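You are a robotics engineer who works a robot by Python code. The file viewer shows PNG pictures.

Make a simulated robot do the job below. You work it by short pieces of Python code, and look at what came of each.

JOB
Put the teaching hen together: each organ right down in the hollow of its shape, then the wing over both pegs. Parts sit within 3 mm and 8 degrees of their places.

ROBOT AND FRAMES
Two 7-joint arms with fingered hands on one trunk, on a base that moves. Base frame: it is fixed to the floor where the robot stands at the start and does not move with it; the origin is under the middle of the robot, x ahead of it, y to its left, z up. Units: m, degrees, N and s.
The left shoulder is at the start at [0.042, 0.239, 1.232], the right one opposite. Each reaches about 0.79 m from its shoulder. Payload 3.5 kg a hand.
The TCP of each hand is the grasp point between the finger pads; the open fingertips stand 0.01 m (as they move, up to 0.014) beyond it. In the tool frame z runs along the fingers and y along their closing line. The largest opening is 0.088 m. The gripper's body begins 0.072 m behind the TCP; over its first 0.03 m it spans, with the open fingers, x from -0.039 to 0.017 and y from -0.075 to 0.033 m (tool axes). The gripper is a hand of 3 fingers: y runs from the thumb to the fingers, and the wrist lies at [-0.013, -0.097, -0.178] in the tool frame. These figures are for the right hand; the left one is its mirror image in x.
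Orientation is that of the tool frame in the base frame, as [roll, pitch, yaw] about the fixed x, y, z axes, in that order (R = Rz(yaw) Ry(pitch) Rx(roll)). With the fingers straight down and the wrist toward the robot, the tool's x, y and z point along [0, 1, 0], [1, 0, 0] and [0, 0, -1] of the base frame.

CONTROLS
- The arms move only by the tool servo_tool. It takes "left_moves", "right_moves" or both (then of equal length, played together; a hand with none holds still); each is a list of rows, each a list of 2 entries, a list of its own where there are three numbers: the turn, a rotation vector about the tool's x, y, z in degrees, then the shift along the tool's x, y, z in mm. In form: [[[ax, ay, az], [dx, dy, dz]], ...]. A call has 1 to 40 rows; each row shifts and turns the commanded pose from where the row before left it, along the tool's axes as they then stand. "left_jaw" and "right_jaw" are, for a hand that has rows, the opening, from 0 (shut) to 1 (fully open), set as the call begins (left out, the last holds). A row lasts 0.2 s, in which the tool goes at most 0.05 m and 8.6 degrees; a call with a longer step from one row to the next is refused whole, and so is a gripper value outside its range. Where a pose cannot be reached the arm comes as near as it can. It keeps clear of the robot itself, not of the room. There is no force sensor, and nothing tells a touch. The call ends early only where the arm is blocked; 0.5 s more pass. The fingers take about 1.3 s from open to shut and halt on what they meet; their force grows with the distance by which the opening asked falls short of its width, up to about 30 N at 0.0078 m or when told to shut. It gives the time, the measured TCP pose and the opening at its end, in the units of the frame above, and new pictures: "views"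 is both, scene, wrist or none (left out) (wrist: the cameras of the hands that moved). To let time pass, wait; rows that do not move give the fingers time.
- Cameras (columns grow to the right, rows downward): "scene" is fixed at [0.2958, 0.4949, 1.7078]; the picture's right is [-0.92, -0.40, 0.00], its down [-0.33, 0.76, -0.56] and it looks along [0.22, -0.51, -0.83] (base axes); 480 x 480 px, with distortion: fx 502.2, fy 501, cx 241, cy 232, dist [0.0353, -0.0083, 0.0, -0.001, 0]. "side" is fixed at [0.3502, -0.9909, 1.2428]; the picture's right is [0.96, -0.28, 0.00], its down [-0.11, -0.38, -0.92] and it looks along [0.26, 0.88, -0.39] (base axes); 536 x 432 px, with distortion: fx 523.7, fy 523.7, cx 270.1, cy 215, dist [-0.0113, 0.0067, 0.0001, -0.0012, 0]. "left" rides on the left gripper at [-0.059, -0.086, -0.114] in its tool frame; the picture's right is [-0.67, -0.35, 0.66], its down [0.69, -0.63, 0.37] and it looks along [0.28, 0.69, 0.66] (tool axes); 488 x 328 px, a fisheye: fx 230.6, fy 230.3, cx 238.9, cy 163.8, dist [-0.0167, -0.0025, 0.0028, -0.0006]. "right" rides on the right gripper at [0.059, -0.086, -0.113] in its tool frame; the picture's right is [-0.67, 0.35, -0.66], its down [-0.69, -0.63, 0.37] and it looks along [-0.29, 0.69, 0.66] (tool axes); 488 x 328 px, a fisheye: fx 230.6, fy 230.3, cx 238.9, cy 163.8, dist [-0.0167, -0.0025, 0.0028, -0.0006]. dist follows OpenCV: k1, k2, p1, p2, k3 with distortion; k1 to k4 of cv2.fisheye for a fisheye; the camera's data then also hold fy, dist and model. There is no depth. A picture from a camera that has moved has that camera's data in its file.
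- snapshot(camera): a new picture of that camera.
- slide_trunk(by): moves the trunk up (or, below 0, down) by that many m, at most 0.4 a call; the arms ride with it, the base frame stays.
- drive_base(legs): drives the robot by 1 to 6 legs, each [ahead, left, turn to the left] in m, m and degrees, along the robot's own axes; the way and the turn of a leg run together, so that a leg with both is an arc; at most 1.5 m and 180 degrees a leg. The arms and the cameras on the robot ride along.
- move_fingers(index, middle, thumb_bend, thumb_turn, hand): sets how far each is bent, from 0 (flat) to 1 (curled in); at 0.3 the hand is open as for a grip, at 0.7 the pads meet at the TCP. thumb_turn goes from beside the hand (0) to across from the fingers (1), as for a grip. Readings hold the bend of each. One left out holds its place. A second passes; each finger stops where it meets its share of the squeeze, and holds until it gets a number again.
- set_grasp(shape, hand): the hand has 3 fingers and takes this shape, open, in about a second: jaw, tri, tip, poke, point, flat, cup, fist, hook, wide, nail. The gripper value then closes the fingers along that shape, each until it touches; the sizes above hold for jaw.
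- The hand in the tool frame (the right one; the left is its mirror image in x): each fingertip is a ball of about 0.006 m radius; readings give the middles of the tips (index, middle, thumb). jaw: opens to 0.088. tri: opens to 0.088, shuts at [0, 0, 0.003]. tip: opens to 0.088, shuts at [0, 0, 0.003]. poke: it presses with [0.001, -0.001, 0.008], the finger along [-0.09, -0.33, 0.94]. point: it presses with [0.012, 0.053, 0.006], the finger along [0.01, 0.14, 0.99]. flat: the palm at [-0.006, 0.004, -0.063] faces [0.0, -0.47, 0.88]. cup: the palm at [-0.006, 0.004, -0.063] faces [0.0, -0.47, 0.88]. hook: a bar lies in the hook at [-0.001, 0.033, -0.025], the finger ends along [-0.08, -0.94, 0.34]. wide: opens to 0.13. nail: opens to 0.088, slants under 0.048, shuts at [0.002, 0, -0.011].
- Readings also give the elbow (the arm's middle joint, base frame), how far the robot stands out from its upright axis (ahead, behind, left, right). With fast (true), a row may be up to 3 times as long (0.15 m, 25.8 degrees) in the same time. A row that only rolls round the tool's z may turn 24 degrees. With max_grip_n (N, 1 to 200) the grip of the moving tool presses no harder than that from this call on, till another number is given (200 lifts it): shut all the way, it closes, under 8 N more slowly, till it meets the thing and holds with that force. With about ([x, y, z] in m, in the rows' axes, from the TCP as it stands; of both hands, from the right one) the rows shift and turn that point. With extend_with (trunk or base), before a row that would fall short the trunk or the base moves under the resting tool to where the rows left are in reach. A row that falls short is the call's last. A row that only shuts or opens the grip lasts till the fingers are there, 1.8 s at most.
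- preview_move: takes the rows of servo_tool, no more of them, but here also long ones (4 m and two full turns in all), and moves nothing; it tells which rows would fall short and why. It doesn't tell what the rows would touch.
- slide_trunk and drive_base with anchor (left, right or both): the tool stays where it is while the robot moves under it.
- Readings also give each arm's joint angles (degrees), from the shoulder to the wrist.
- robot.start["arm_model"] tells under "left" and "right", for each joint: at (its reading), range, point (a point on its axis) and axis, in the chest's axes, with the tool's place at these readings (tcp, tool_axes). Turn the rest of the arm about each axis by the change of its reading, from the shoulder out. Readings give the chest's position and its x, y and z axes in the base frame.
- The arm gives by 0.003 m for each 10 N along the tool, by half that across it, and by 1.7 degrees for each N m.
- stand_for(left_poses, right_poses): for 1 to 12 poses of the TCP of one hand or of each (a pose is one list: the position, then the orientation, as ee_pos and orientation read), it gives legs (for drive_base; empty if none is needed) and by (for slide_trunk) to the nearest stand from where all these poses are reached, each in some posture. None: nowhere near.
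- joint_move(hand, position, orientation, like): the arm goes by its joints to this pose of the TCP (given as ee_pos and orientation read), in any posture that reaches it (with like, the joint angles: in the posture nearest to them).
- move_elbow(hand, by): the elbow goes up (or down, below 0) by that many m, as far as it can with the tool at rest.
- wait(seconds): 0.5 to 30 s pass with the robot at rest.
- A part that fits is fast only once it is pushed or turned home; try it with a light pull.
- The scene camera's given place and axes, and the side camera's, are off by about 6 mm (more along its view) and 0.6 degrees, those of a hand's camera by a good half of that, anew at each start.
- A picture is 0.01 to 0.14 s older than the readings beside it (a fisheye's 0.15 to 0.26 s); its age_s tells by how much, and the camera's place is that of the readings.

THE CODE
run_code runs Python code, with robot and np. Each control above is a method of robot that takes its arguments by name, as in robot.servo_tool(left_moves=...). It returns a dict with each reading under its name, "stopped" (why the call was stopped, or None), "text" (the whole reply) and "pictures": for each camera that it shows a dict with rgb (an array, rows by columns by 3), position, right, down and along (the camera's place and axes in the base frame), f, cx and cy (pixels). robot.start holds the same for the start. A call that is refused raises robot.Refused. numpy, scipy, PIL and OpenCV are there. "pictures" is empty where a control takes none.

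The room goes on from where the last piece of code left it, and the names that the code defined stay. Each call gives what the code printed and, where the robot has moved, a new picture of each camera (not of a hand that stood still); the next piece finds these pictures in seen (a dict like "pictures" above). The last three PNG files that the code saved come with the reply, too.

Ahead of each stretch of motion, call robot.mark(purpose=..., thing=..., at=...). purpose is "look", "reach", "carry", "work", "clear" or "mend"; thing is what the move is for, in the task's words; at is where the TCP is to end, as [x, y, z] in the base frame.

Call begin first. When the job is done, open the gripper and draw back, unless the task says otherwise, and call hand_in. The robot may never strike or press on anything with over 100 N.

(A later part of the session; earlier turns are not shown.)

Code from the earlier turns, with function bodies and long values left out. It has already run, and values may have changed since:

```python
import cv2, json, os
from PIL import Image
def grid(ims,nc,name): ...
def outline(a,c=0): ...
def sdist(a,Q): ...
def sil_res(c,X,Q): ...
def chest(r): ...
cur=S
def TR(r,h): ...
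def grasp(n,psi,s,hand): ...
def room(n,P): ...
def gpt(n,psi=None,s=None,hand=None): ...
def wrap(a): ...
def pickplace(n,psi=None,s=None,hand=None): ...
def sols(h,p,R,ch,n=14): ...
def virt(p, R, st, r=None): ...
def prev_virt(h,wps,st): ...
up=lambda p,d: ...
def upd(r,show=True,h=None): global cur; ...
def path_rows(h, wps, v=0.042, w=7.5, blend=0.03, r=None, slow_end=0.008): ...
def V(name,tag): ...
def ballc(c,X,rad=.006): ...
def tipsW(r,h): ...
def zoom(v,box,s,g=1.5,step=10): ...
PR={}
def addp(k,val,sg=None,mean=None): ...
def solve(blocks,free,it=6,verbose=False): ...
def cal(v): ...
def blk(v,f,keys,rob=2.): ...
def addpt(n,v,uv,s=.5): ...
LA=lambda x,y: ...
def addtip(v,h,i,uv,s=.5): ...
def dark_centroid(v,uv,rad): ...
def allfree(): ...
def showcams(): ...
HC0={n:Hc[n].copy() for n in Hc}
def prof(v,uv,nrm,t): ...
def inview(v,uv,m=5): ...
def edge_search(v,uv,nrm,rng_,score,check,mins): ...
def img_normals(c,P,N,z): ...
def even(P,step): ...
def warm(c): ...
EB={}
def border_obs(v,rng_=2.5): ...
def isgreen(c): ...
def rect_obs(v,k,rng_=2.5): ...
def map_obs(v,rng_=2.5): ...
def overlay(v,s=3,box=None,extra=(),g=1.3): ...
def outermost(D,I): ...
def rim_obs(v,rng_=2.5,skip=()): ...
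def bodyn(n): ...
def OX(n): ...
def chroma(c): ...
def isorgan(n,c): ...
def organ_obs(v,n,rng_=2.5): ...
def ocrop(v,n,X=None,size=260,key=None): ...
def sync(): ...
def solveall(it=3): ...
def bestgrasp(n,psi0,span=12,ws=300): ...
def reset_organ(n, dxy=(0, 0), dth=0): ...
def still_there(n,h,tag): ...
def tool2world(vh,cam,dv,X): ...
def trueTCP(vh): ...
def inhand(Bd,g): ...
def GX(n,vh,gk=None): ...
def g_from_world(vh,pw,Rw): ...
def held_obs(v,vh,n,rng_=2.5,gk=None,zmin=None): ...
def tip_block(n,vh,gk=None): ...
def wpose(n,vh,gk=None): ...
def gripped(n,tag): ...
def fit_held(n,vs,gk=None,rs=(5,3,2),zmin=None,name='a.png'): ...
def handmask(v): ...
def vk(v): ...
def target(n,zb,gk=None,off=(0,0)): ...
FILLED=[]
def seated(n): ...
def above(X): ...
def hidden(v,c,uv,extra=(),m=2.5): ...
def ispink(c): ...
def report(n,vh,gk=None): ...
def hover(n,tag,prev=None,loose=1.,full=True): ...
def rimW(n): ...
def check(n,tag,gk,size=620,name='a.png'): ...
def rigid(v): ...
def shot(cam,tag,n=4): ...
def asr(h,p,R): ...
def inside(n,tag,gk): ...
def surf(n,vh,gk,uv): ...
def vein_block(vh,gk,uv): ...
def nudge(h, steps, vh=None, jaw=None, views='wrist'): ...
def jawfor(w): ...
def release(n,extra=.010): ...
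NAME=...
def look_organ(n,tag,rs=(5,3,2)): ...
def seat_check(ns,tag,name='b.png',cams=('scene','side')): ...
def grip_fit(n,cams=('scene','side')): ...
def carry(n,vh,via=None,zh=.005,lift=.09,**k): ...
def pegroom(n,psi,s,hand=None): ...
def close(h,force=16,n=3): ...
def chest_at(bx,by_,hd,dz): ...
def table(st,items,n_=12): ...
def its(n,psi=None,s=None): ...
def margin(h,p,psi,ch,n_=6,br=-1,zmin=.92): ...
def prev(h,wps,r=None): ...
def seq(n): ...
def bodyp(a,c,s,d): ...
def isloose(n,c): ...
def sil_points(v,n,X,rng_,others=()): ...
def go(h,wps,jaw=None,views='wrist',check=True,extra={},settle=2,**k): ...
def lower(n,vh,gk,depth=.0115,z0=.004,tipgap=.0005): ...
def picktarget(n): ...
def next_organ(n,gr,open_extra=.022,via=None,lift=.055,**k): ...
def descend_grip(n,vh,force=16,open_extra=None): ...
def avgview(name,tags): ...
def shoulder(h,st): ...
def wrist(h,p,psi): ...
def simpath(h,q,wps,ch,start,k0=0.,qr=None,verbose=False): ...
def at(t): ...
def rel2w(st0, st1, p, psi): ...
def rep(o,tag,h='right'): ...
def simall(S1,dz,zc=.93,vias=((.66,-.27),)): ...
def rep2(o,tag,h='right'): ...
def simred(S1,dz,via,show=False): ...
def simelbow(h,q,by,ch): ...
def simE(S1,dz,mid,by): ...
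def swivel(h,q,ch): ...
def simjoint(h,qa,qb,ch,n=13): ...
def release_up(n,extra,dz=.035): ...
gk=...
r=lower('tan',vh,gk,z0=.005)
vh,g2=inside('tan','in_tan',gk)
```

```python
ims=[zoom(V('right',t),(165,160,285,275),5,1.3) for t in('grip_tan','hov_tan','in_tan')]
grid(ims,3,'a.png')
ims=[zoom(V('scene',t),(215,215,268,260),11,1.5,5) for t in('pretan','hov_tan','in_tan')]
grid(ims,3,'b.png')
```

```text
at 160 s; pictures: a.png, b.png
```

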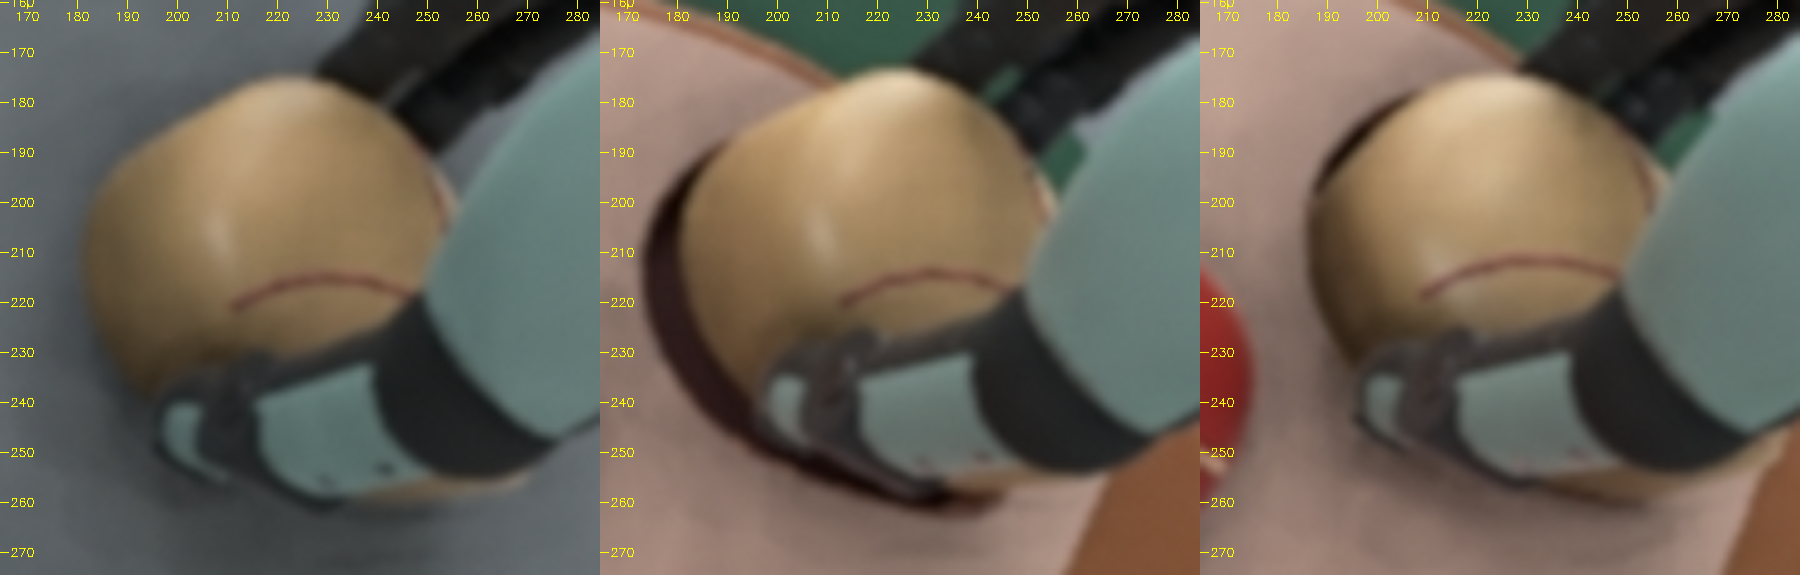

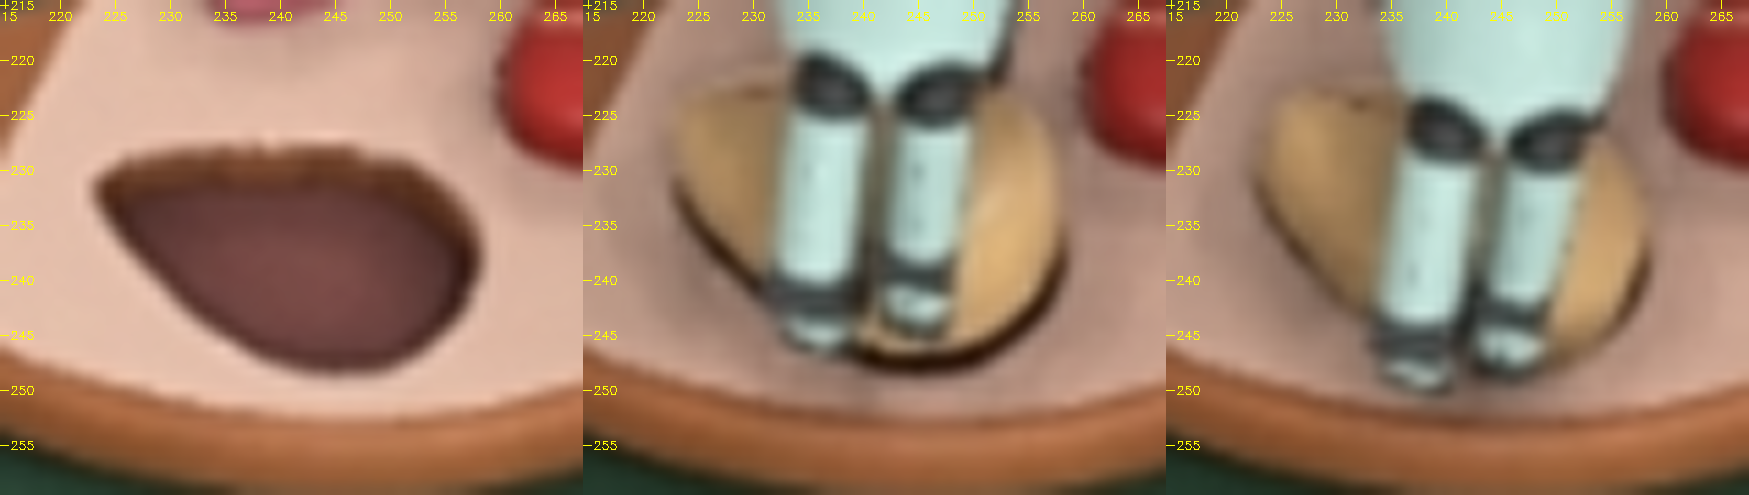

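```python
from scipy.optimize import least_squares
vs_,vr_=V('scene','in_tan'),V('right','in_tan')
ims=[zoom(vr_,(175,165,290,275),8,1.5,5),zoom(V('right','hov_tan'),(175,165,290,275),8,1.5,5)]
grid(ims,2,'a.png')
def chroma(v,box,s):
    x0,y0,x1,y1=box; I=cv2.resize(np.asarray(v.rgb[y0:y1,x0:x1],np.float32),None,fx=s,fy=s,interpolation=cv2.INTER_CUBIC)
    c=(I[...,1]-I[...,2])/(I.sum(-1)+20); return np.repeat(np.clip((c-.01)/.09*255,0,255).astype(np.uint8)[...,None],3,-1)
grid([chroma(vs_,(215,215,268,260),16),zoom(vs_,(215,215,268,260),16,1.6,5)],2,'b.png')
```

```text
at 160 s; pictures: a.png, b.png
```

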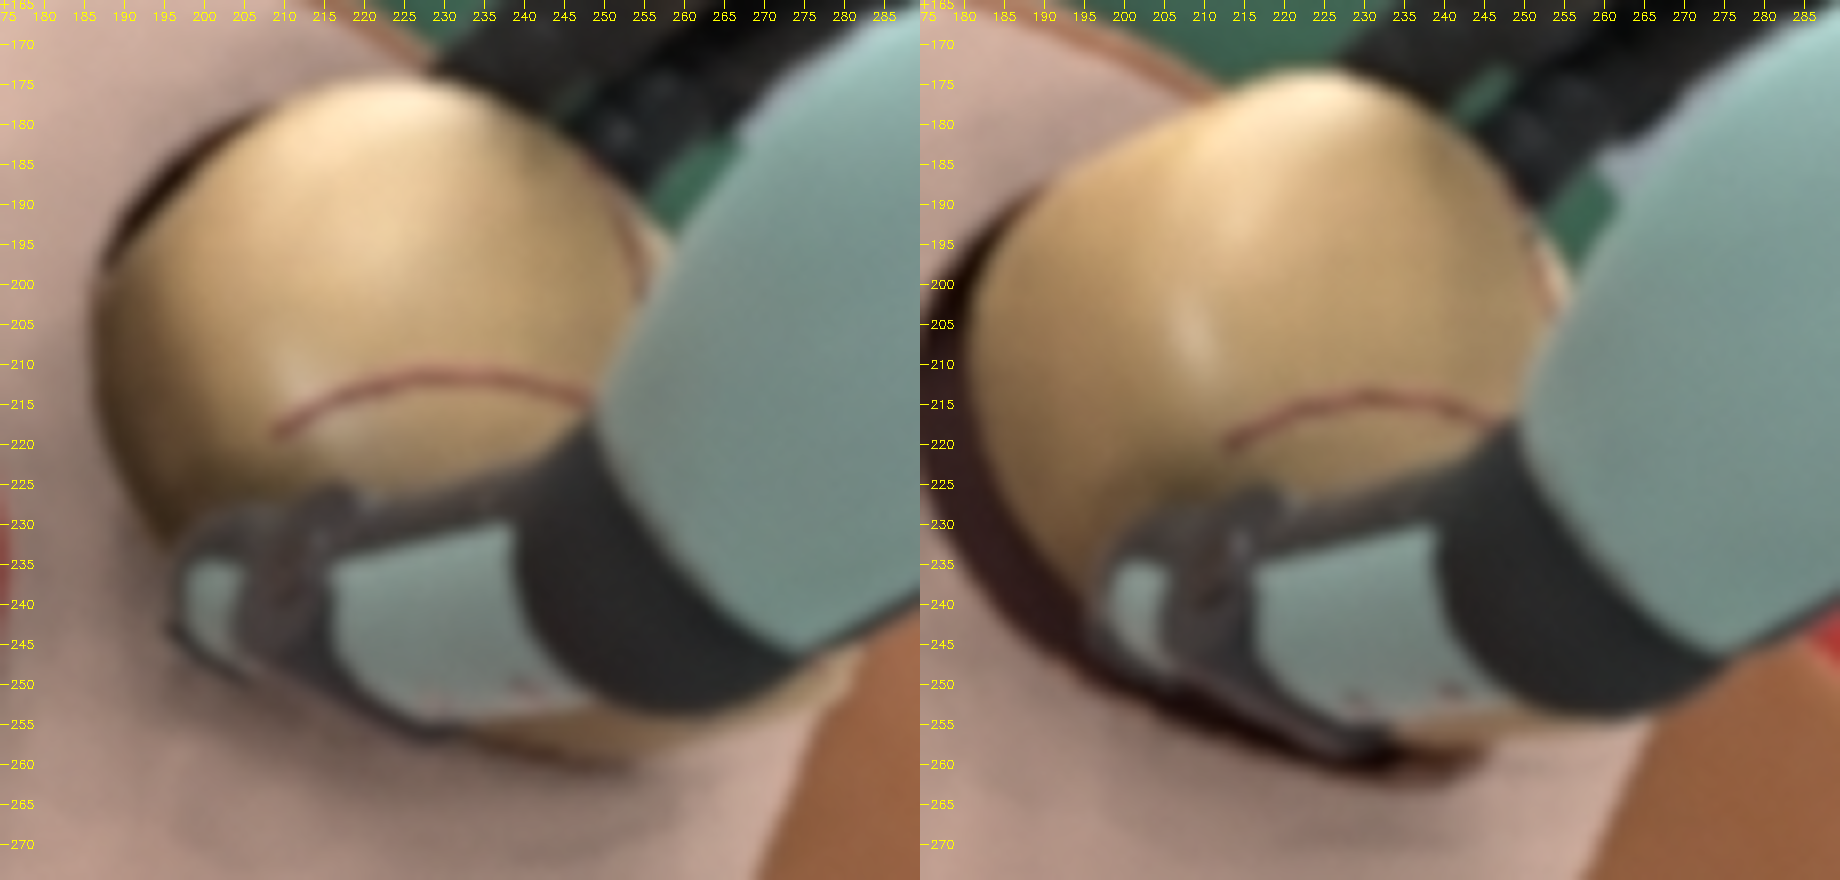

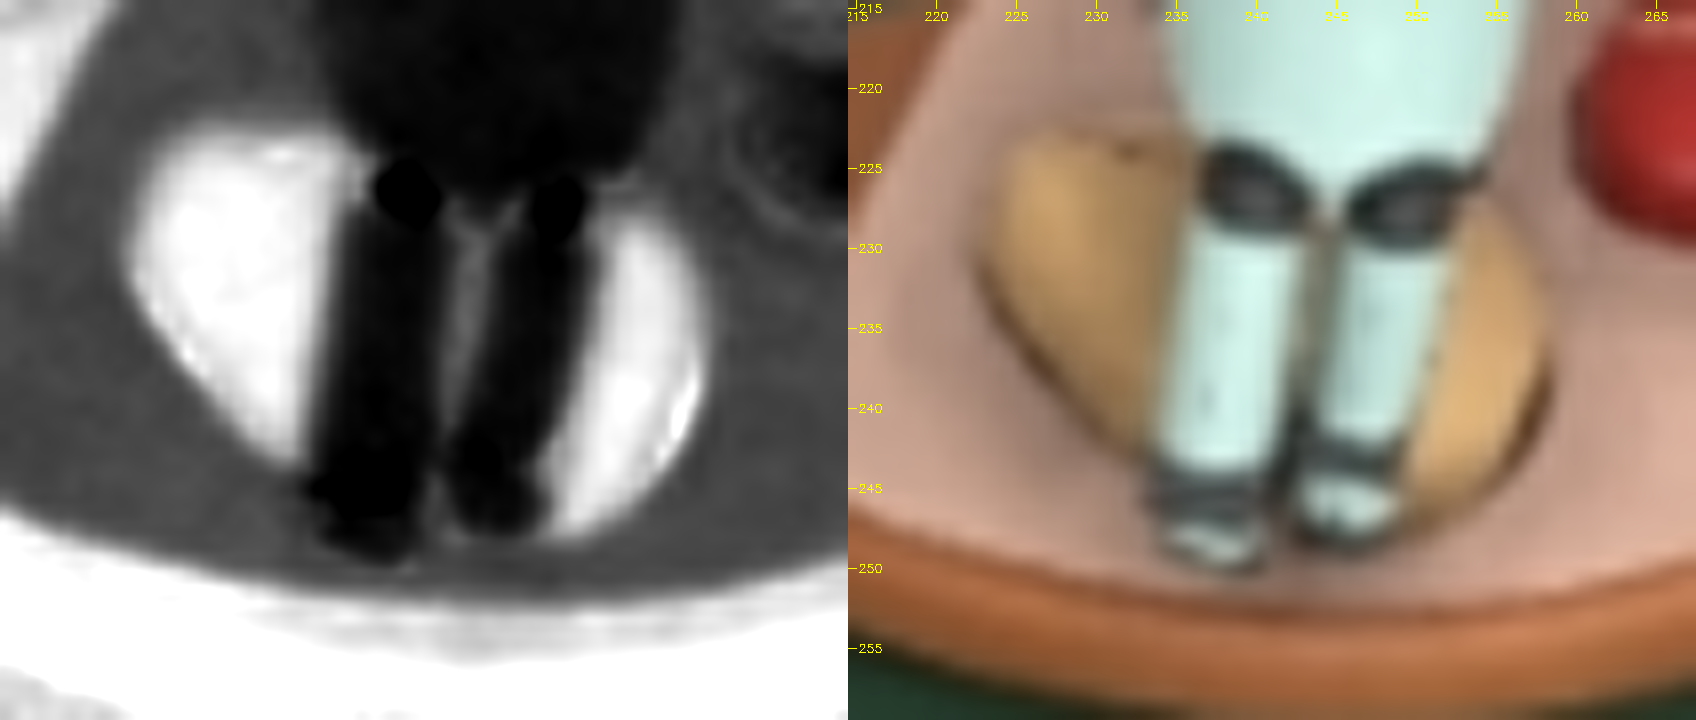

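```python
qw=np.array([(130,248),(185,190),(235,142),(290,100),(340,80),(400,73),(470,84),(540,118),(600,163),(660,225),(520,755),(600,765),(680,757),(760,733),(830,700),(858,665)])/8+[174.5,164.5]
qs=np.array([(220,123),(300,128),(168,143),(144,200),(657,218),(694,272),(704,330)])/16+[214.5,214.5]
cw,cs=cal(vr_),cal(vs_); Bd=bodyn('tan'); tb_=tip_block('tan',vr_,g2)
def Xw(g): return tool2world(vr_,PR['cam_right'],PR[vk(vr_)],inhand(Bd,g))
g0=PR[gk].copy()
def f(g): return np.r_[sil_res(cw,Xw(g),qw)/.6,sil_res(cs,Xw(g),qs)/.4,tb_[0](g),(g-g0)/np.r_[.004,.003,.004,.08,.3,.1]]
best=min((least_squares(f,g0+np.r_[0,0,0,0,t,0],x_scale=[.001]*3+[.02]*3) for t in(-.25,-.1,0,.1)),key=lambda s:s.cost)
addp('g_tan_t',best.x,np.r_[.001,.001,.001,.03,.03,.03]); print(best.cost,best.x[:3]*1000,np.degrees(best.x[3:]),f(best.x).round(1)); print('hover',g0[:3]*1000,np.degrees(g0[3:]))
report('tan',vr_,'g_tan_t'); check('tan','in_tan','g_tan_t')
pw,Rw=wpose('tan',vr_,'g_tan_t'); o=outline(PR['h_tan']+PR['d_tan'],PR['clear'][0]); W=pw+np.c_[o,np.zeros(120)]@Rw.T; gap=-sdist(PR['h_tan'],W[:,:2]-HC0['tan'])
for i in range(0,120,5): print(i,((W[i,:2]-HC0['tan'])*1000).round(1),'z %.1f'%((W[i,2]-PR['zt'][0])*1000),'gap %.1f'%(gap[i]*1000))
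print(tipsW(cur,'right'),trueTCP(vr_)[0])
```

```text
11.65623428454091 [-15.4438  -7.546   16.9368] [  3.8861  -8.2811 -99.731 ] [ 0.2  0.5  0.9  0.4 -0.   0.  -0.  -0.1  0.3  0.9  1.1  1.1 -0.2  0.2 -0.8  0.6  0.  -1.8  1.2  1.7 -0.3  0.1  0.8 -2.  -0.9 -0.8 -0.5 -1.4  0.8
 -0.6 -0.4]
hover [-12.0849  -6.1328  22.6743] [  0.331    1.6974 -97.4833]
tan off mm [ 1.7 -0.9] bottom over top mm -8.4..4.5 rot [ -1.6 -10.3  -2. ] gap -1.0..4.5
0 [37.2  1.5] z 4.4 gap 1.3
5 [36.9  5.6] z 4.2 gap 1.2
10 [37.7  3.7] z 4.4 gap 1.0
15 [35.9  5.8] z 4.0 gap 1.9
20 [23.8 15.6] z 1.5 gap 2.0
25 [ 6.4 23.7] z -1.9 gap 1.6
30 [-6.3 26. ] z -4.3 gap 2.0
35 [-13.9  25.3] z -5.7 gap 2.9
40 [-20.1  22.9] z -6.7 gap 3.5
45 [-25.2  19.3] z -7.5 gap 3.7
50 [-28.8  14.8] z -8.0 gap 4.2
55 [-31.5   8.7] z -8.3 gap 4.4
60 [-32.8   0.8] z -8.3 gap 4.0
65 [-32.1  -6.7] z -8.0 gap 4.0
70 [-30.5 -11.3] z -7.5 gap 3.5
75 [-28.1 -14.7] z -7.0 gap 2.8
80 [-23.2 -18.7] z -6.0 gap 2.4
85 [-17.2 -21.5] z -4.8 gap 2.0
90 [-11.3 -22.4] z -3.7 gap 0.9
95 [  1.2 -20.9] z -1.5 gap -0.0
100 [ 21.4 -13.1] z 2.0 gap -0.3
105 [35.6 -3.2] z 4.2 gap -0.4
110 [37.4 -1.4] z 4.5 gap -0.5
115 [36.5 -3.1] z 4.4 gap -1.0
[[ 0.5166 -0.0127  0.8492]
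 [ 0.53   -0.0091  0.8512]
 [ 0.5254 -0.0656  0.8495]] [ 0.5243 -0.0365  0.8532]
at 160 s; pictures: a.png
```

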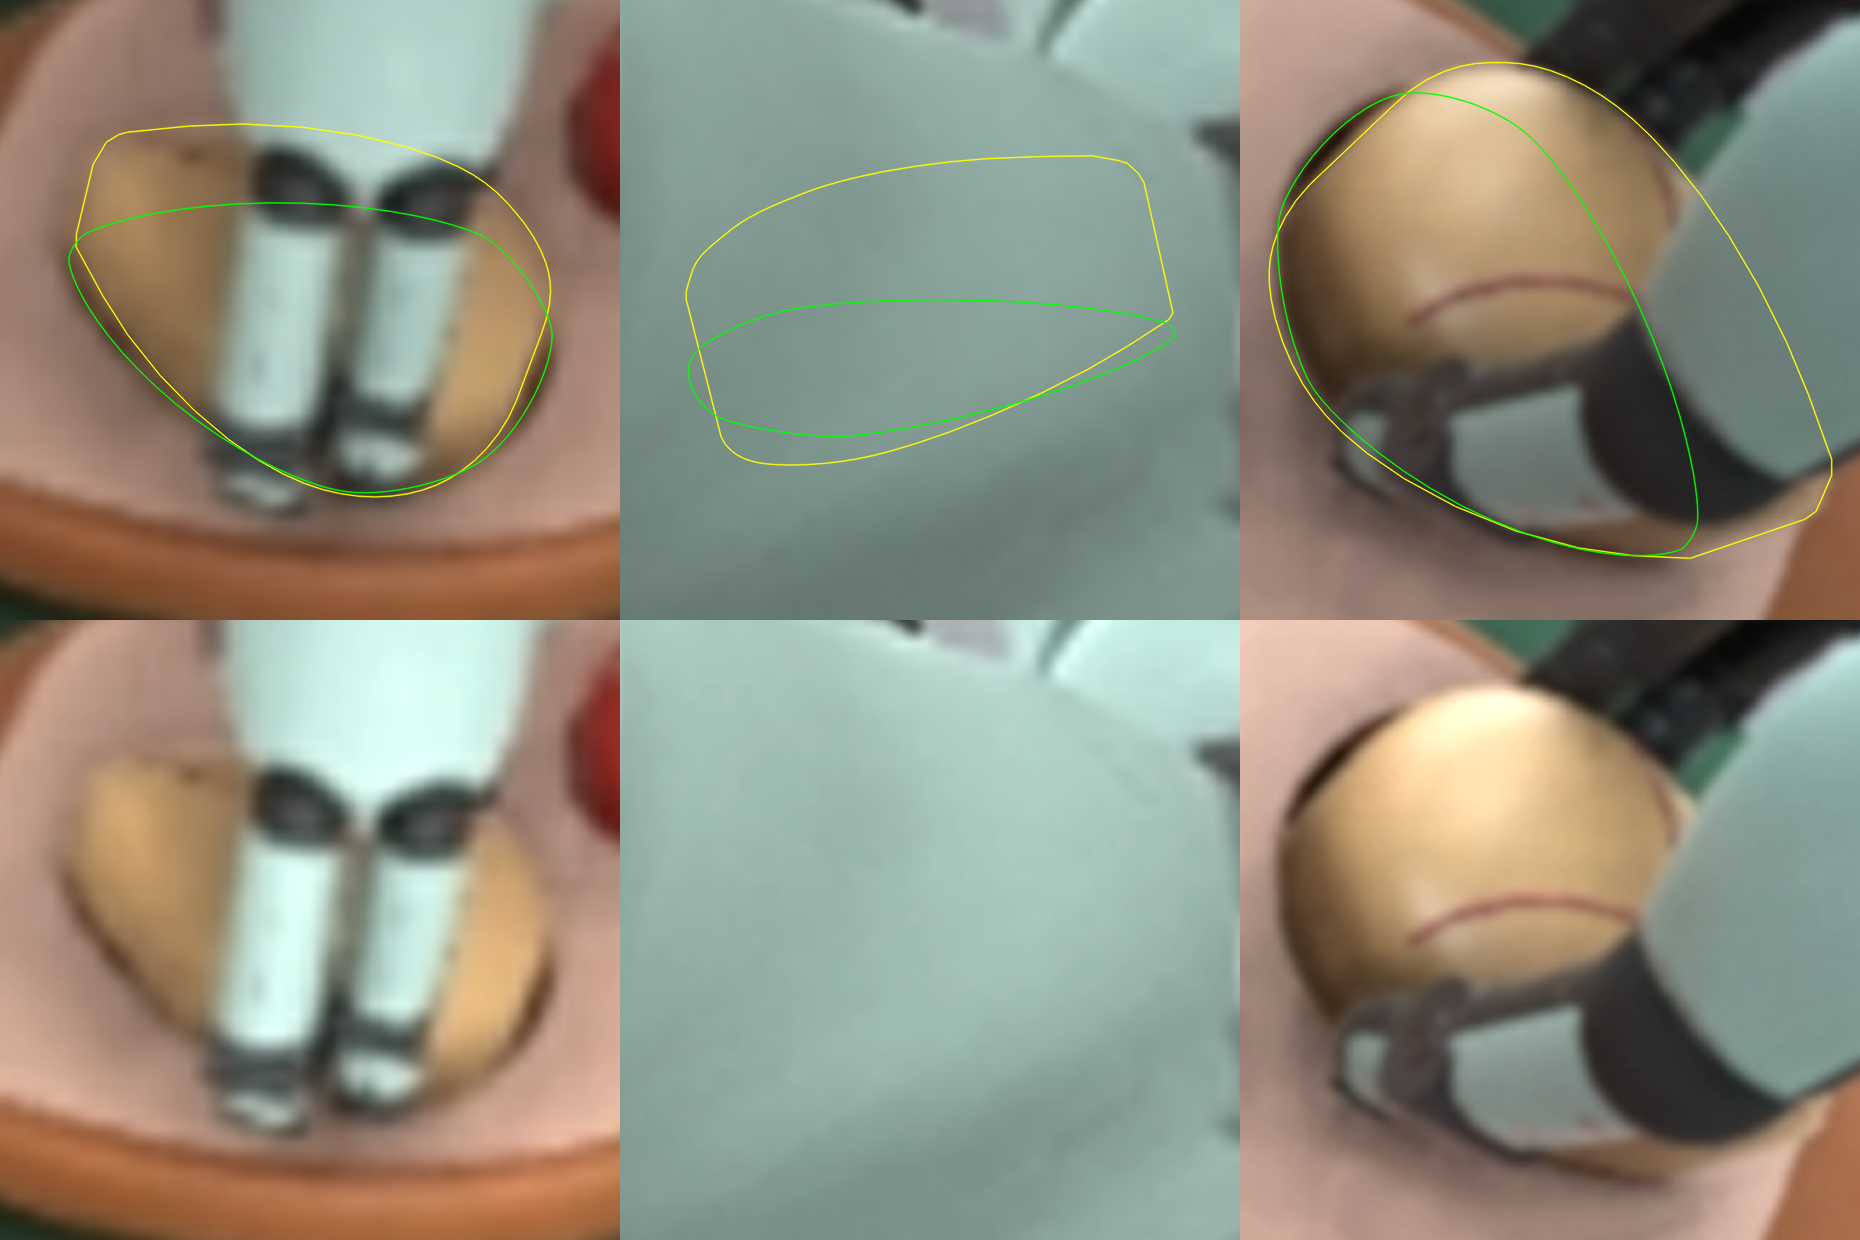

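```python
robot.mark(purpose='mend',thing=NAME['tan'],at=[float(v) for v in up(trueTCP(vr_)[0],.004)])
r=nudge('right',[((0,0,4.5),(0,1,0)),((-.6,.6,2.5),(0,3,0)),((-.5,.6,1.),(0,2.5,0)),((0,0,0),(0,0,0)),((0,0,0),(0,0,0))],vr_)
vs=[shot(k,'in_tan2') for k in['scene','side','right']]; vs_,vr_=vs[0],vs[2]; vk(vr_)
vr_.occ=[GX('tan',vr_,'g_tan_t')]+[above(seated(m)) for m in FILLED]; vr_.filled=list(FILLED)+['tan']
for rg_ in(5,3,2): map_obs(vr_,rg_); solve(list(EB.values()),[vk(vr_)],4)
print(trueTCP(vr_)[0]); report('tan',vr_,'g_tan_t'); check('tan','in_tan2','g_tan_t')
grid([zoom(vr_,(175,165,290,275),8,1.5,5)[:720,:848],chroma(vs_,(215,215,268,260),16)],2,'c.png') if False else None
Image.fromarray(zoom(vr_,(170,162,290,277),8,1.5,5)).save('b.png')
grid([chroma(vs_,(215,215,268,260),16),zoom(vs_,(215,215,268,260),16,1.6,5)],2,'c.png')
```

```text
right [0.5251, -0.0362, 0.8573] [178.6, -4.3, -172.8] psi 97.2 w 0.0408 q [62.5, 38.4, -40.7, 92.3, 98.9, -81.4, 9.3] elbow [0.5043, -0.4069, 0.9708]
  tips [[0.0041, 0.0231, 0.0034], [-0.009, 0.0257, 0.0021], [-0.0006, -0.0301, 0.0038]]
  t 161.2 base [0.0357, -0.2645, 30.2] chest [0.0616, -0.2485, 1.1037] pitch 11.3
[ 0.5256 -0.0364  0.8582]
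tan off mm [ 1.1 -1. ] bottom over top mm -1.5..4.0 rot [-1.8 -4.2 -2.5] gap -1.3..3.5
at 161 s; pictures: scene, right, side, a.png, b.png, c.png
```

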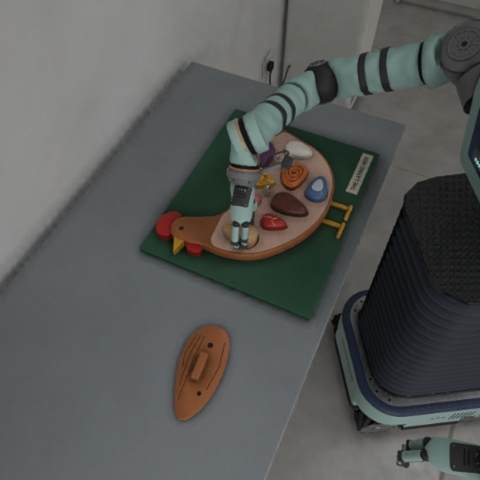

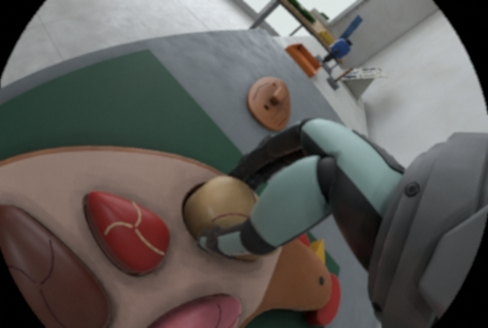

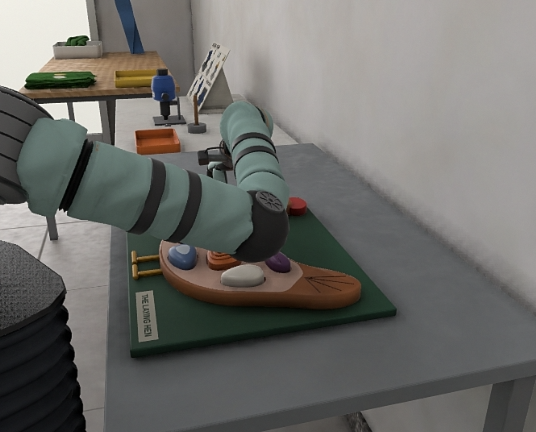

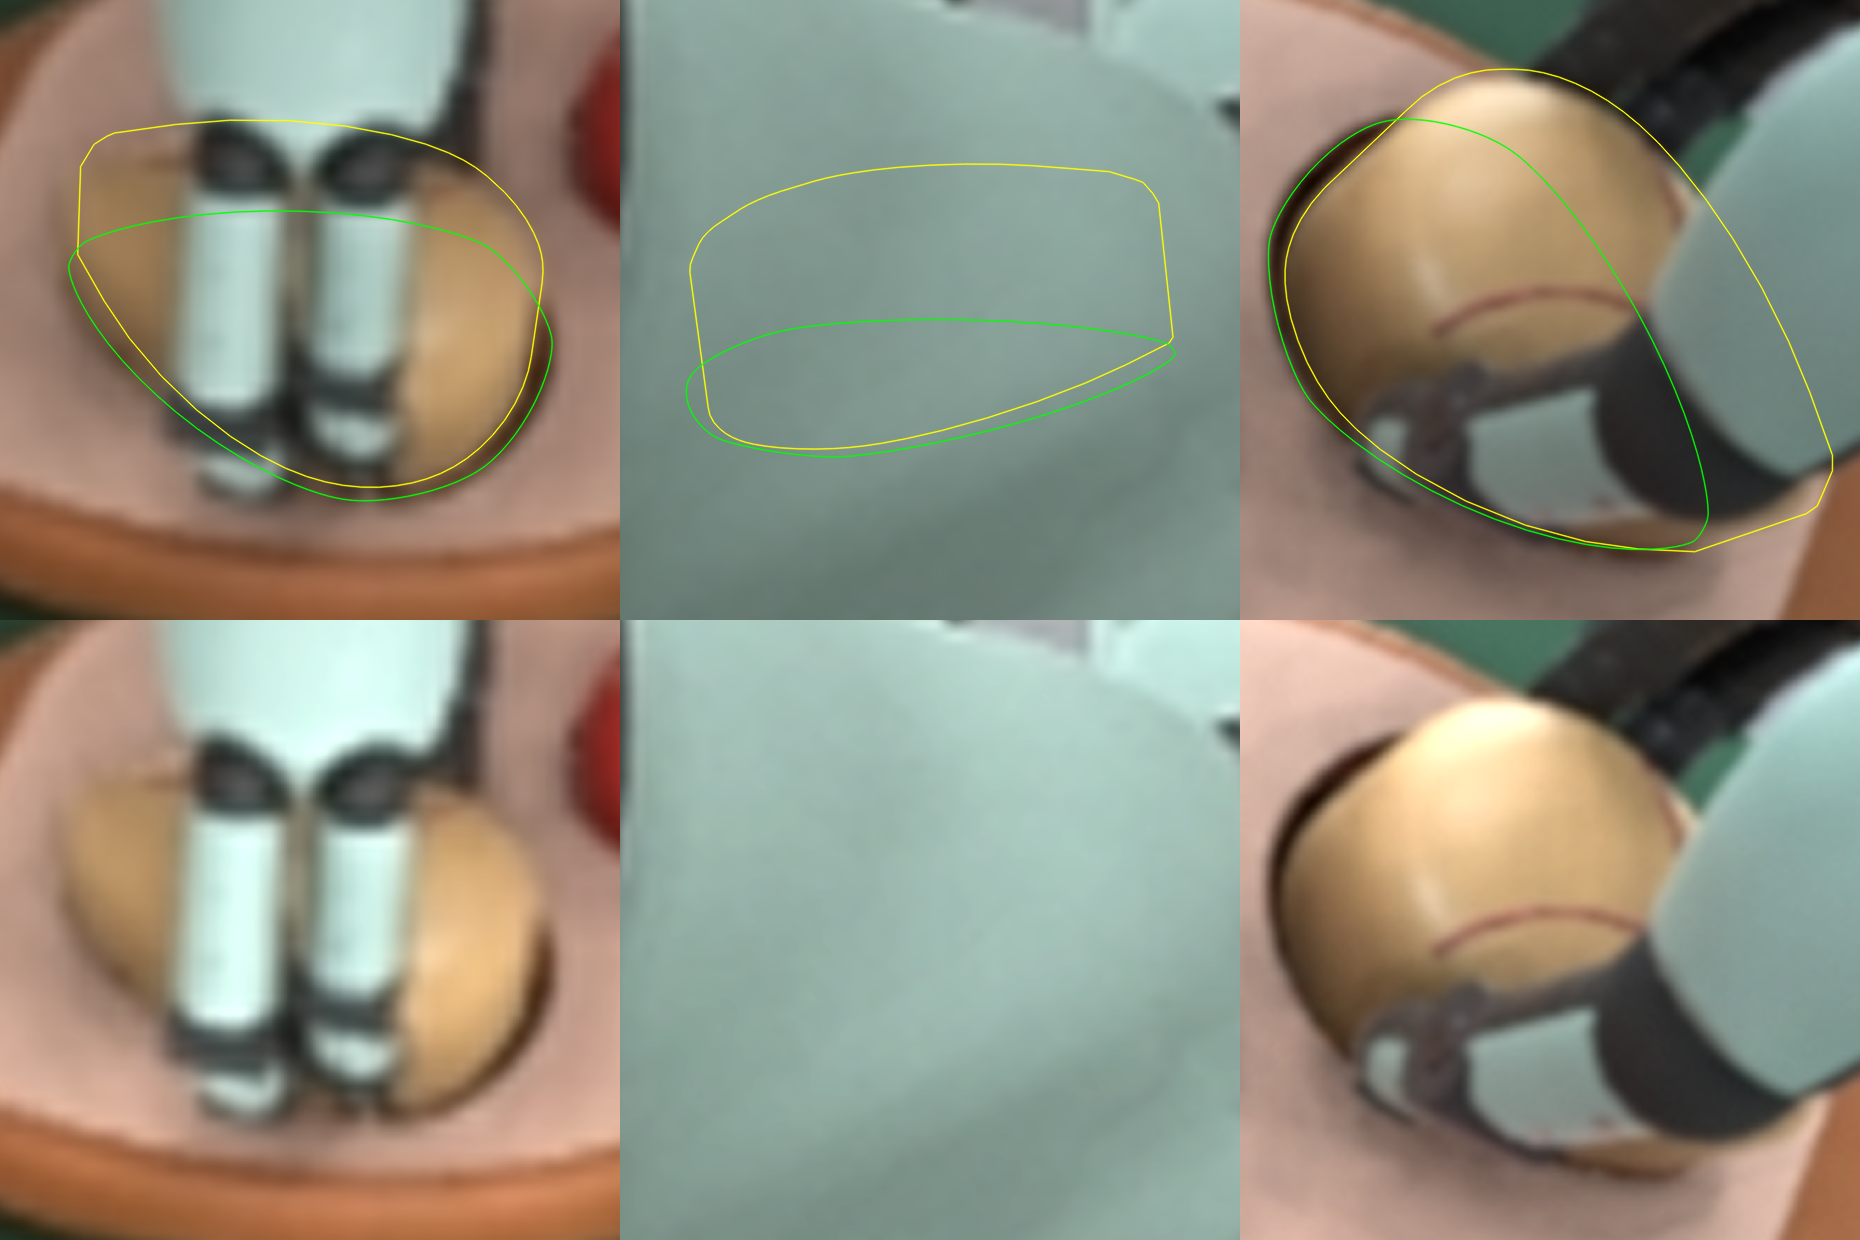

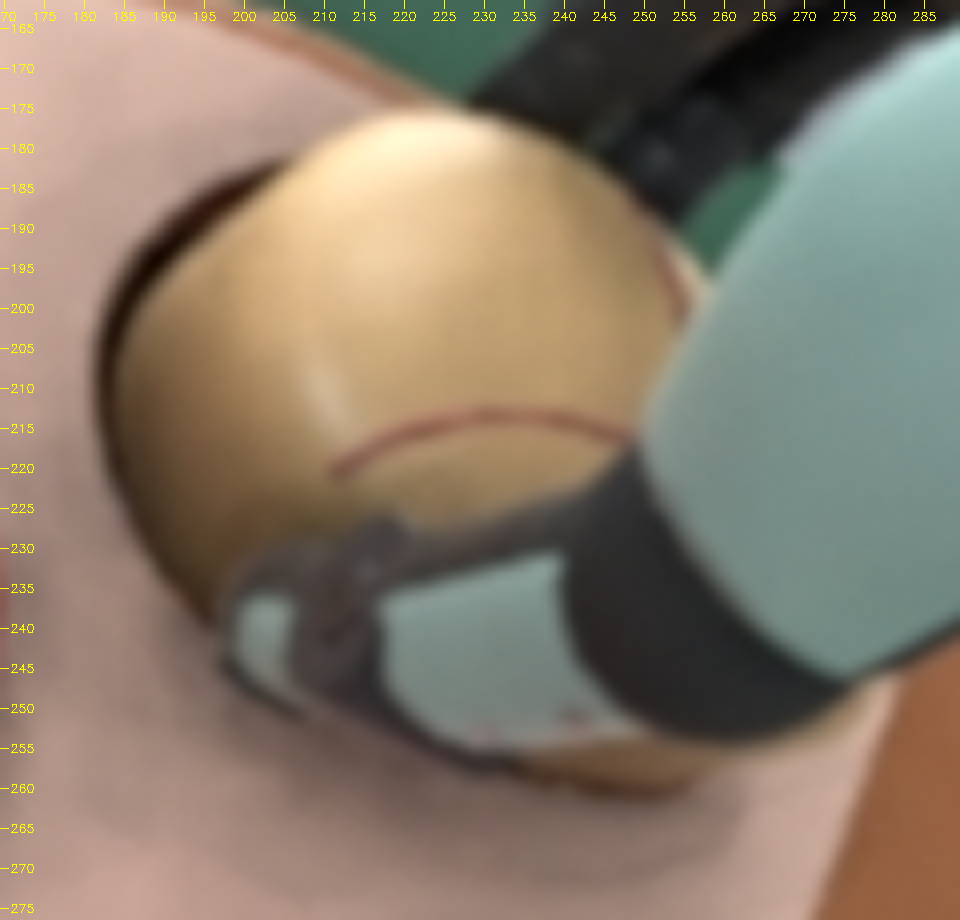

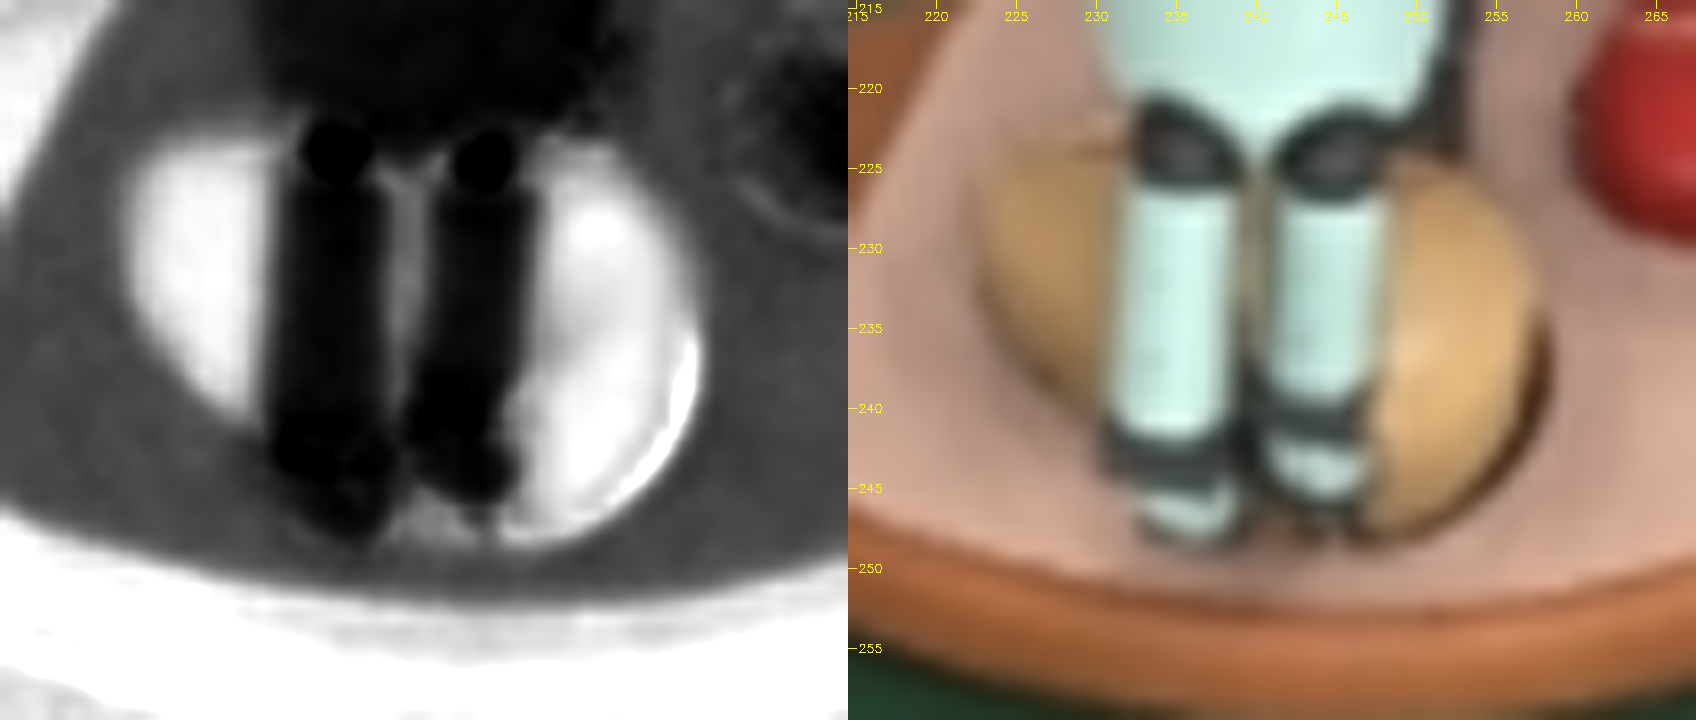

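```python
qw=np.array([(113,400),(122,340),(140,303),(180,260),(230,212),(285,168),(330,135),(380,114),(430,111),(490,119),(560,150),(620,190),(670,235),(705,280),(600,783),(670,785),(760,759),(830,728),(870,695)])/8+[169.5,161.5]
qs=np.array([(200,137),(163,151),(139,200),(134,260),(598,151),(647,197),(677,260),(688,310),(680,370),(657,440),(622,490),(572,528)])/16+[214.5,214.5]
cw,cs=cal(vr_),cal(vs_); tb_=tip_block('tan',vr_,'g_tan_t'); g0=PR['g_tan_t'].copy()
def f(g): return np.r_[sil_res(cw,Xw(g),qw)/.6,sil_res(cs,Xw(g),qs)/.4,tb_[0](g),(g-g0)/np.r_[.004,.003,.004,.08,.2,.1]]
best=min((least_squares(f,g0+np.r_[0,0,0,0,t,0],x_scale=[.001]*3+[.02]*3) for t in(-.1,0,.1)),key=lambda s:s.cost)
addp('g_tan_u',best.x,np.r_[.001,.001,.001,.03,.03,.03]); print(best.cost,best.x[:3]*1000,np.degrees(best.x[3:]),f(best.x).round(1))
C=np.linalg.inv(best.jac.T@best.jac); print(np.sqrt(np.diag(C))*[1000,1000,1000,57,57,57])
report('tan',vr_,'g_tan_u'); check('tan','in_tan2','g_tan_u')
pw,Rw=wpose('tan',vr_,'g_tan_u'); W=pw+np.c_[o,np.zeros(120)]@Rw.T; gap=-sdist(PR['h_tan'],W[:,:2]-HC0['tan'])
for i in range(0,120,10): print(i,((W[i,:2]-HC0['tan'])*1000).round(1),'z %.1f'%((W[i,2]-PR['zt'][0])*1000),'gap %.1f'%(gap[i]*1000))
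print(tipsW(cur,'right'),trueTCP(vr_)[0],PR['clear'],PR['d_tan']*1000)
```

```text
11.515459054528845 [-15.6322  -7.3824  19.2229] [  5.1832  -5.8358 -97.7829] [ 0.1  0.5  0.6 -0.   0.5  0.4  0.1 -0.3 -0.8 -0.8 -0.6  0.5  1.6  1.2  0.9  0.8  0.4 -1.3 -0.7  0.  -0.1  0.1  1.4  0.9 -0.  -0.9  0.7 -0.  -0.2
  0.3  0.9 -2.5 -0.6 -0.   0.1  0.6  0.3  0.2  0.3]
[0.2704 0.3737 0.4105 1.3958 0.8794 0.5942]
tan off mm [ 1.1 -0.8] bottom over top mm -3.2..0.4 rot [-3.5 -2.  -0.4] gap -0.3..3.4
0 [37.1  2.5] z 0.0 gap 1.5
10 [37.5  4.8] z -0.1 gap 1.0
20 [23.1 16.3] z -1.3 gap 1.8
30 [-7.8 25.9] z -2.9 gap 2.3
40 [-21.7  22.5] z -3.2 gap 3.1
50 [-30.3  14.2] z -3.0 gap 3.4
60 [-33.9   0. ] z -2.2 gap 2.8
70 [-31.3 -11.9] z -1.4 gap 2.5
80 [-23.6 -19.2] z -0.7 gap 1.8
90 [-11.4 -22.6] z -0.1 gap 0.7
100 [ 21.5 -12.4] z 0.4 gap 0.2
110 [37.4 -0.3] z 0.2 gap 0.2
[[ 0.5179 -0.0137  0.8548]
 [ 0.5307 -0.0095  0.8552]
 [ 0.5291 -0.0659  0.8527]] [ 0.5256 -0.0364  0.8582] [0.002] [ 0.1708 -0.     -0.2509 -0.2736 -0.1036  0.0174 -0.0436 -0.2534 -0.      0.0086  0.0395  0.0322  0.0145 -0.0379 -0.0033]
at 161 s; pictures: a.png
```

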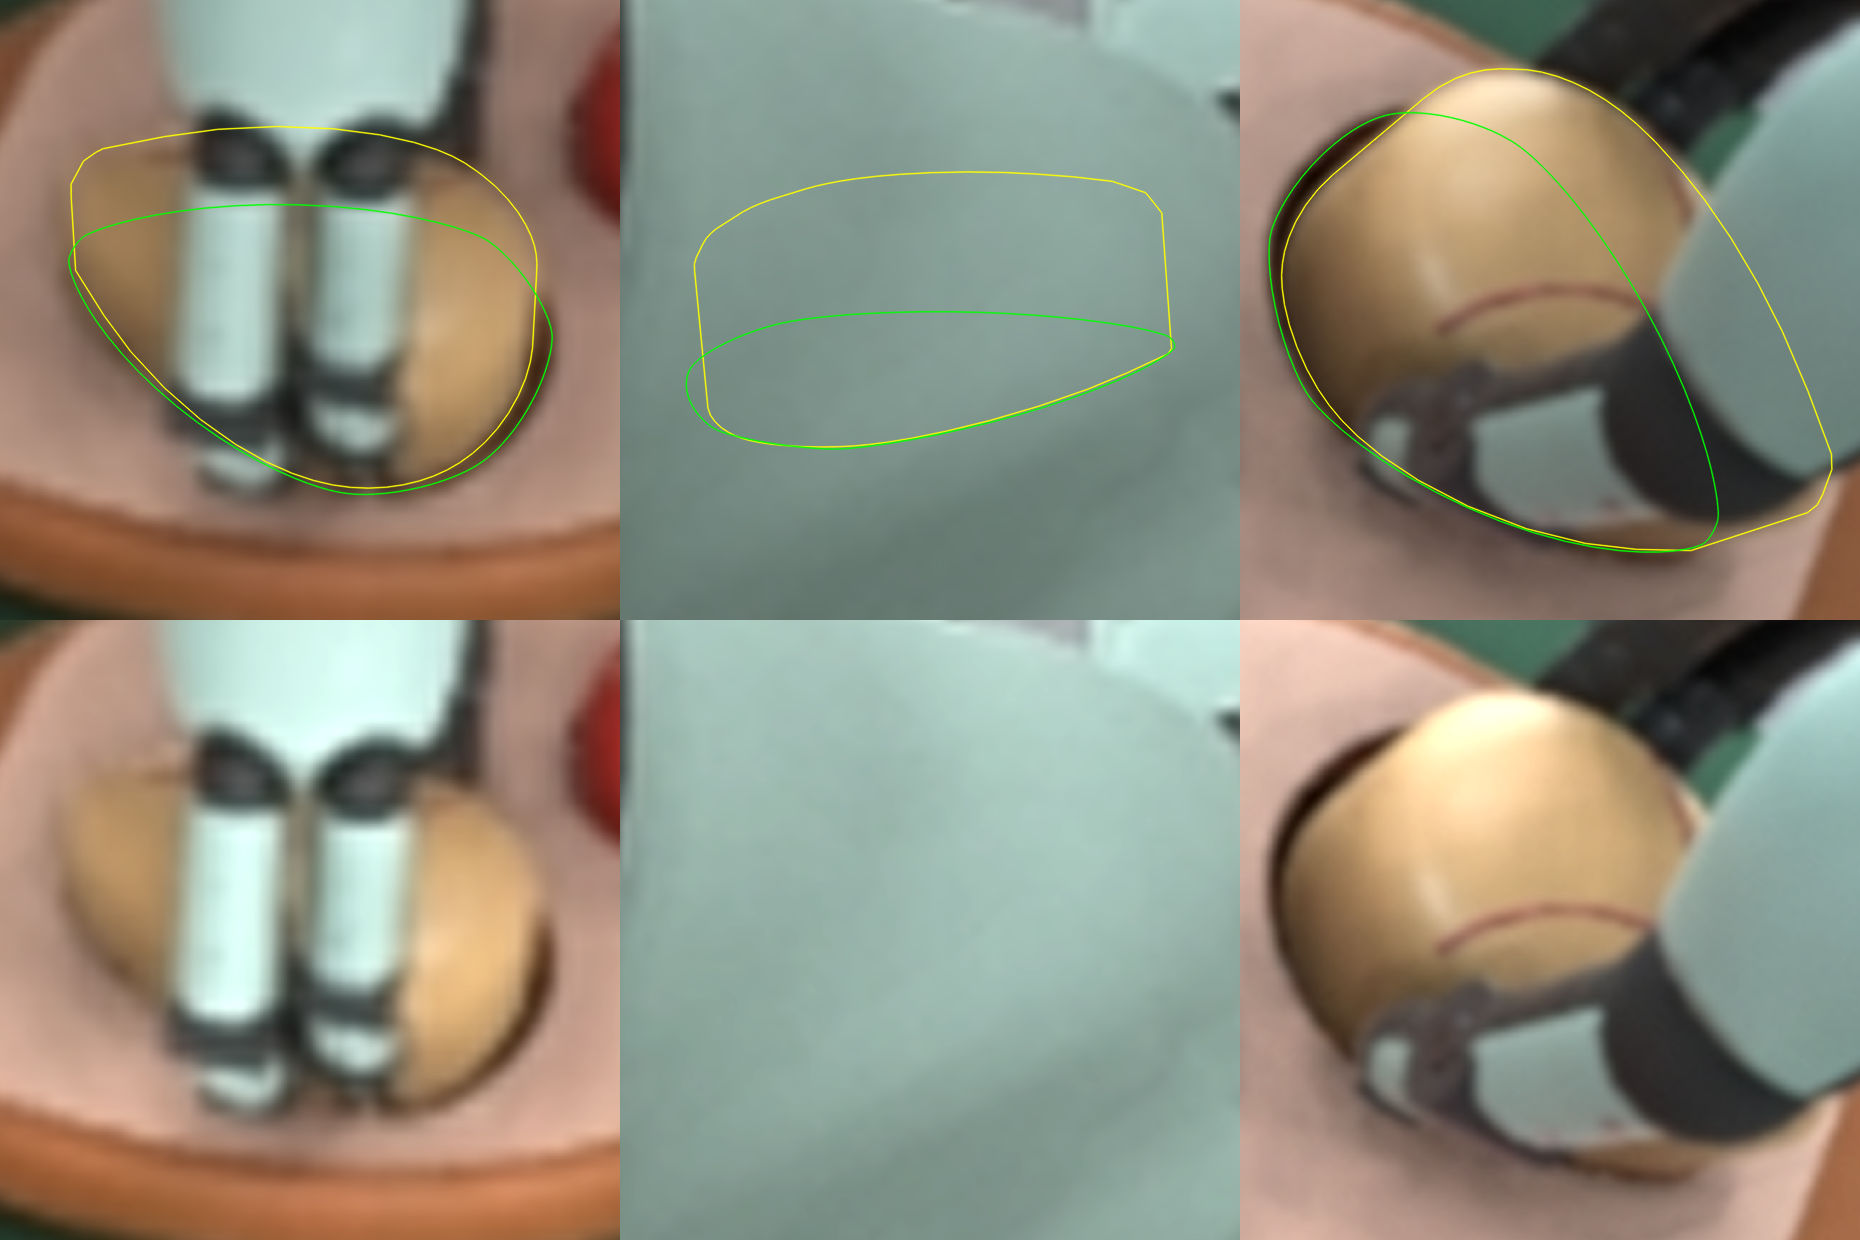

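```python
robot.mark(purpose='carry',thing=NAME['tan'],at=[.524,-.036,.851])
z=(0,0,0)
r=nudge('right',[((-1.5,.6,.6),(1.2,1.,.5)),(z,z),((0,0,-1.5),z),((0,0,-2.2),z),((0,0,-2.2),z),((0,0,-1.6),z),(z,z),(z,z)],vr_)
vs=[shot(k,'in_tan3') for k in['scene','side','right']]; vs_,vr_=vs[0],vs[2]; vk(vr_)
vr_.occ=[GX('tan',vr_,'g_tan_u')]+[above(seated(m)) for m in FILLED]; vr_.filled=list(FILLED)+['tan']
for rg_ in(5,3,2): map_obs(vr_,rg_); solve(list(EB.values()),[vk(vr_)],4)
print(trueTCP(vr_)[0]); report('tan',vr_,'g_tan_u'); check('tan','in_tan3','g_tan_u')
grid([zoom(V('right',t),(170,162,290,277),7,1.5,5) for t in('in_tan2','in_tan3')],2,'b.png')
grid([chroma(V('scene',t),(215,215,268,260),16) for t in('in_tan2','in_tan3')],2,'c.png')
```

```text
right [0.5249, -0.0357, 0.8516] [177.3, -5.2, -172.2] psi 97.8 w 0.0409 q [61.2, 38.0, -40.1, 91.9, 99.1, -80.1, 7.2] elbow [0.497, -0.4116, 0.9663]
  tips [[0.0044, 0.0235, 0.0037], [-0.008, 0.025, 0.0034], [-0.0001, -0.031, 0.0034]]
  t 162.9 base [0.0357, -0.2645, 30.2] chest [0.062, -0.2486, 1.1037] pitch 11.3
[ 0.5245 -0.036   0.8513]
tan off mm [-0.4  0.1] bottom over top mm -9.7..-7.4 rot [-2.4 -0.9 -0. ] gap 1.2..3.1
at 163 s; pictures: scene, right, side, a.png, b.png, c.png
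```

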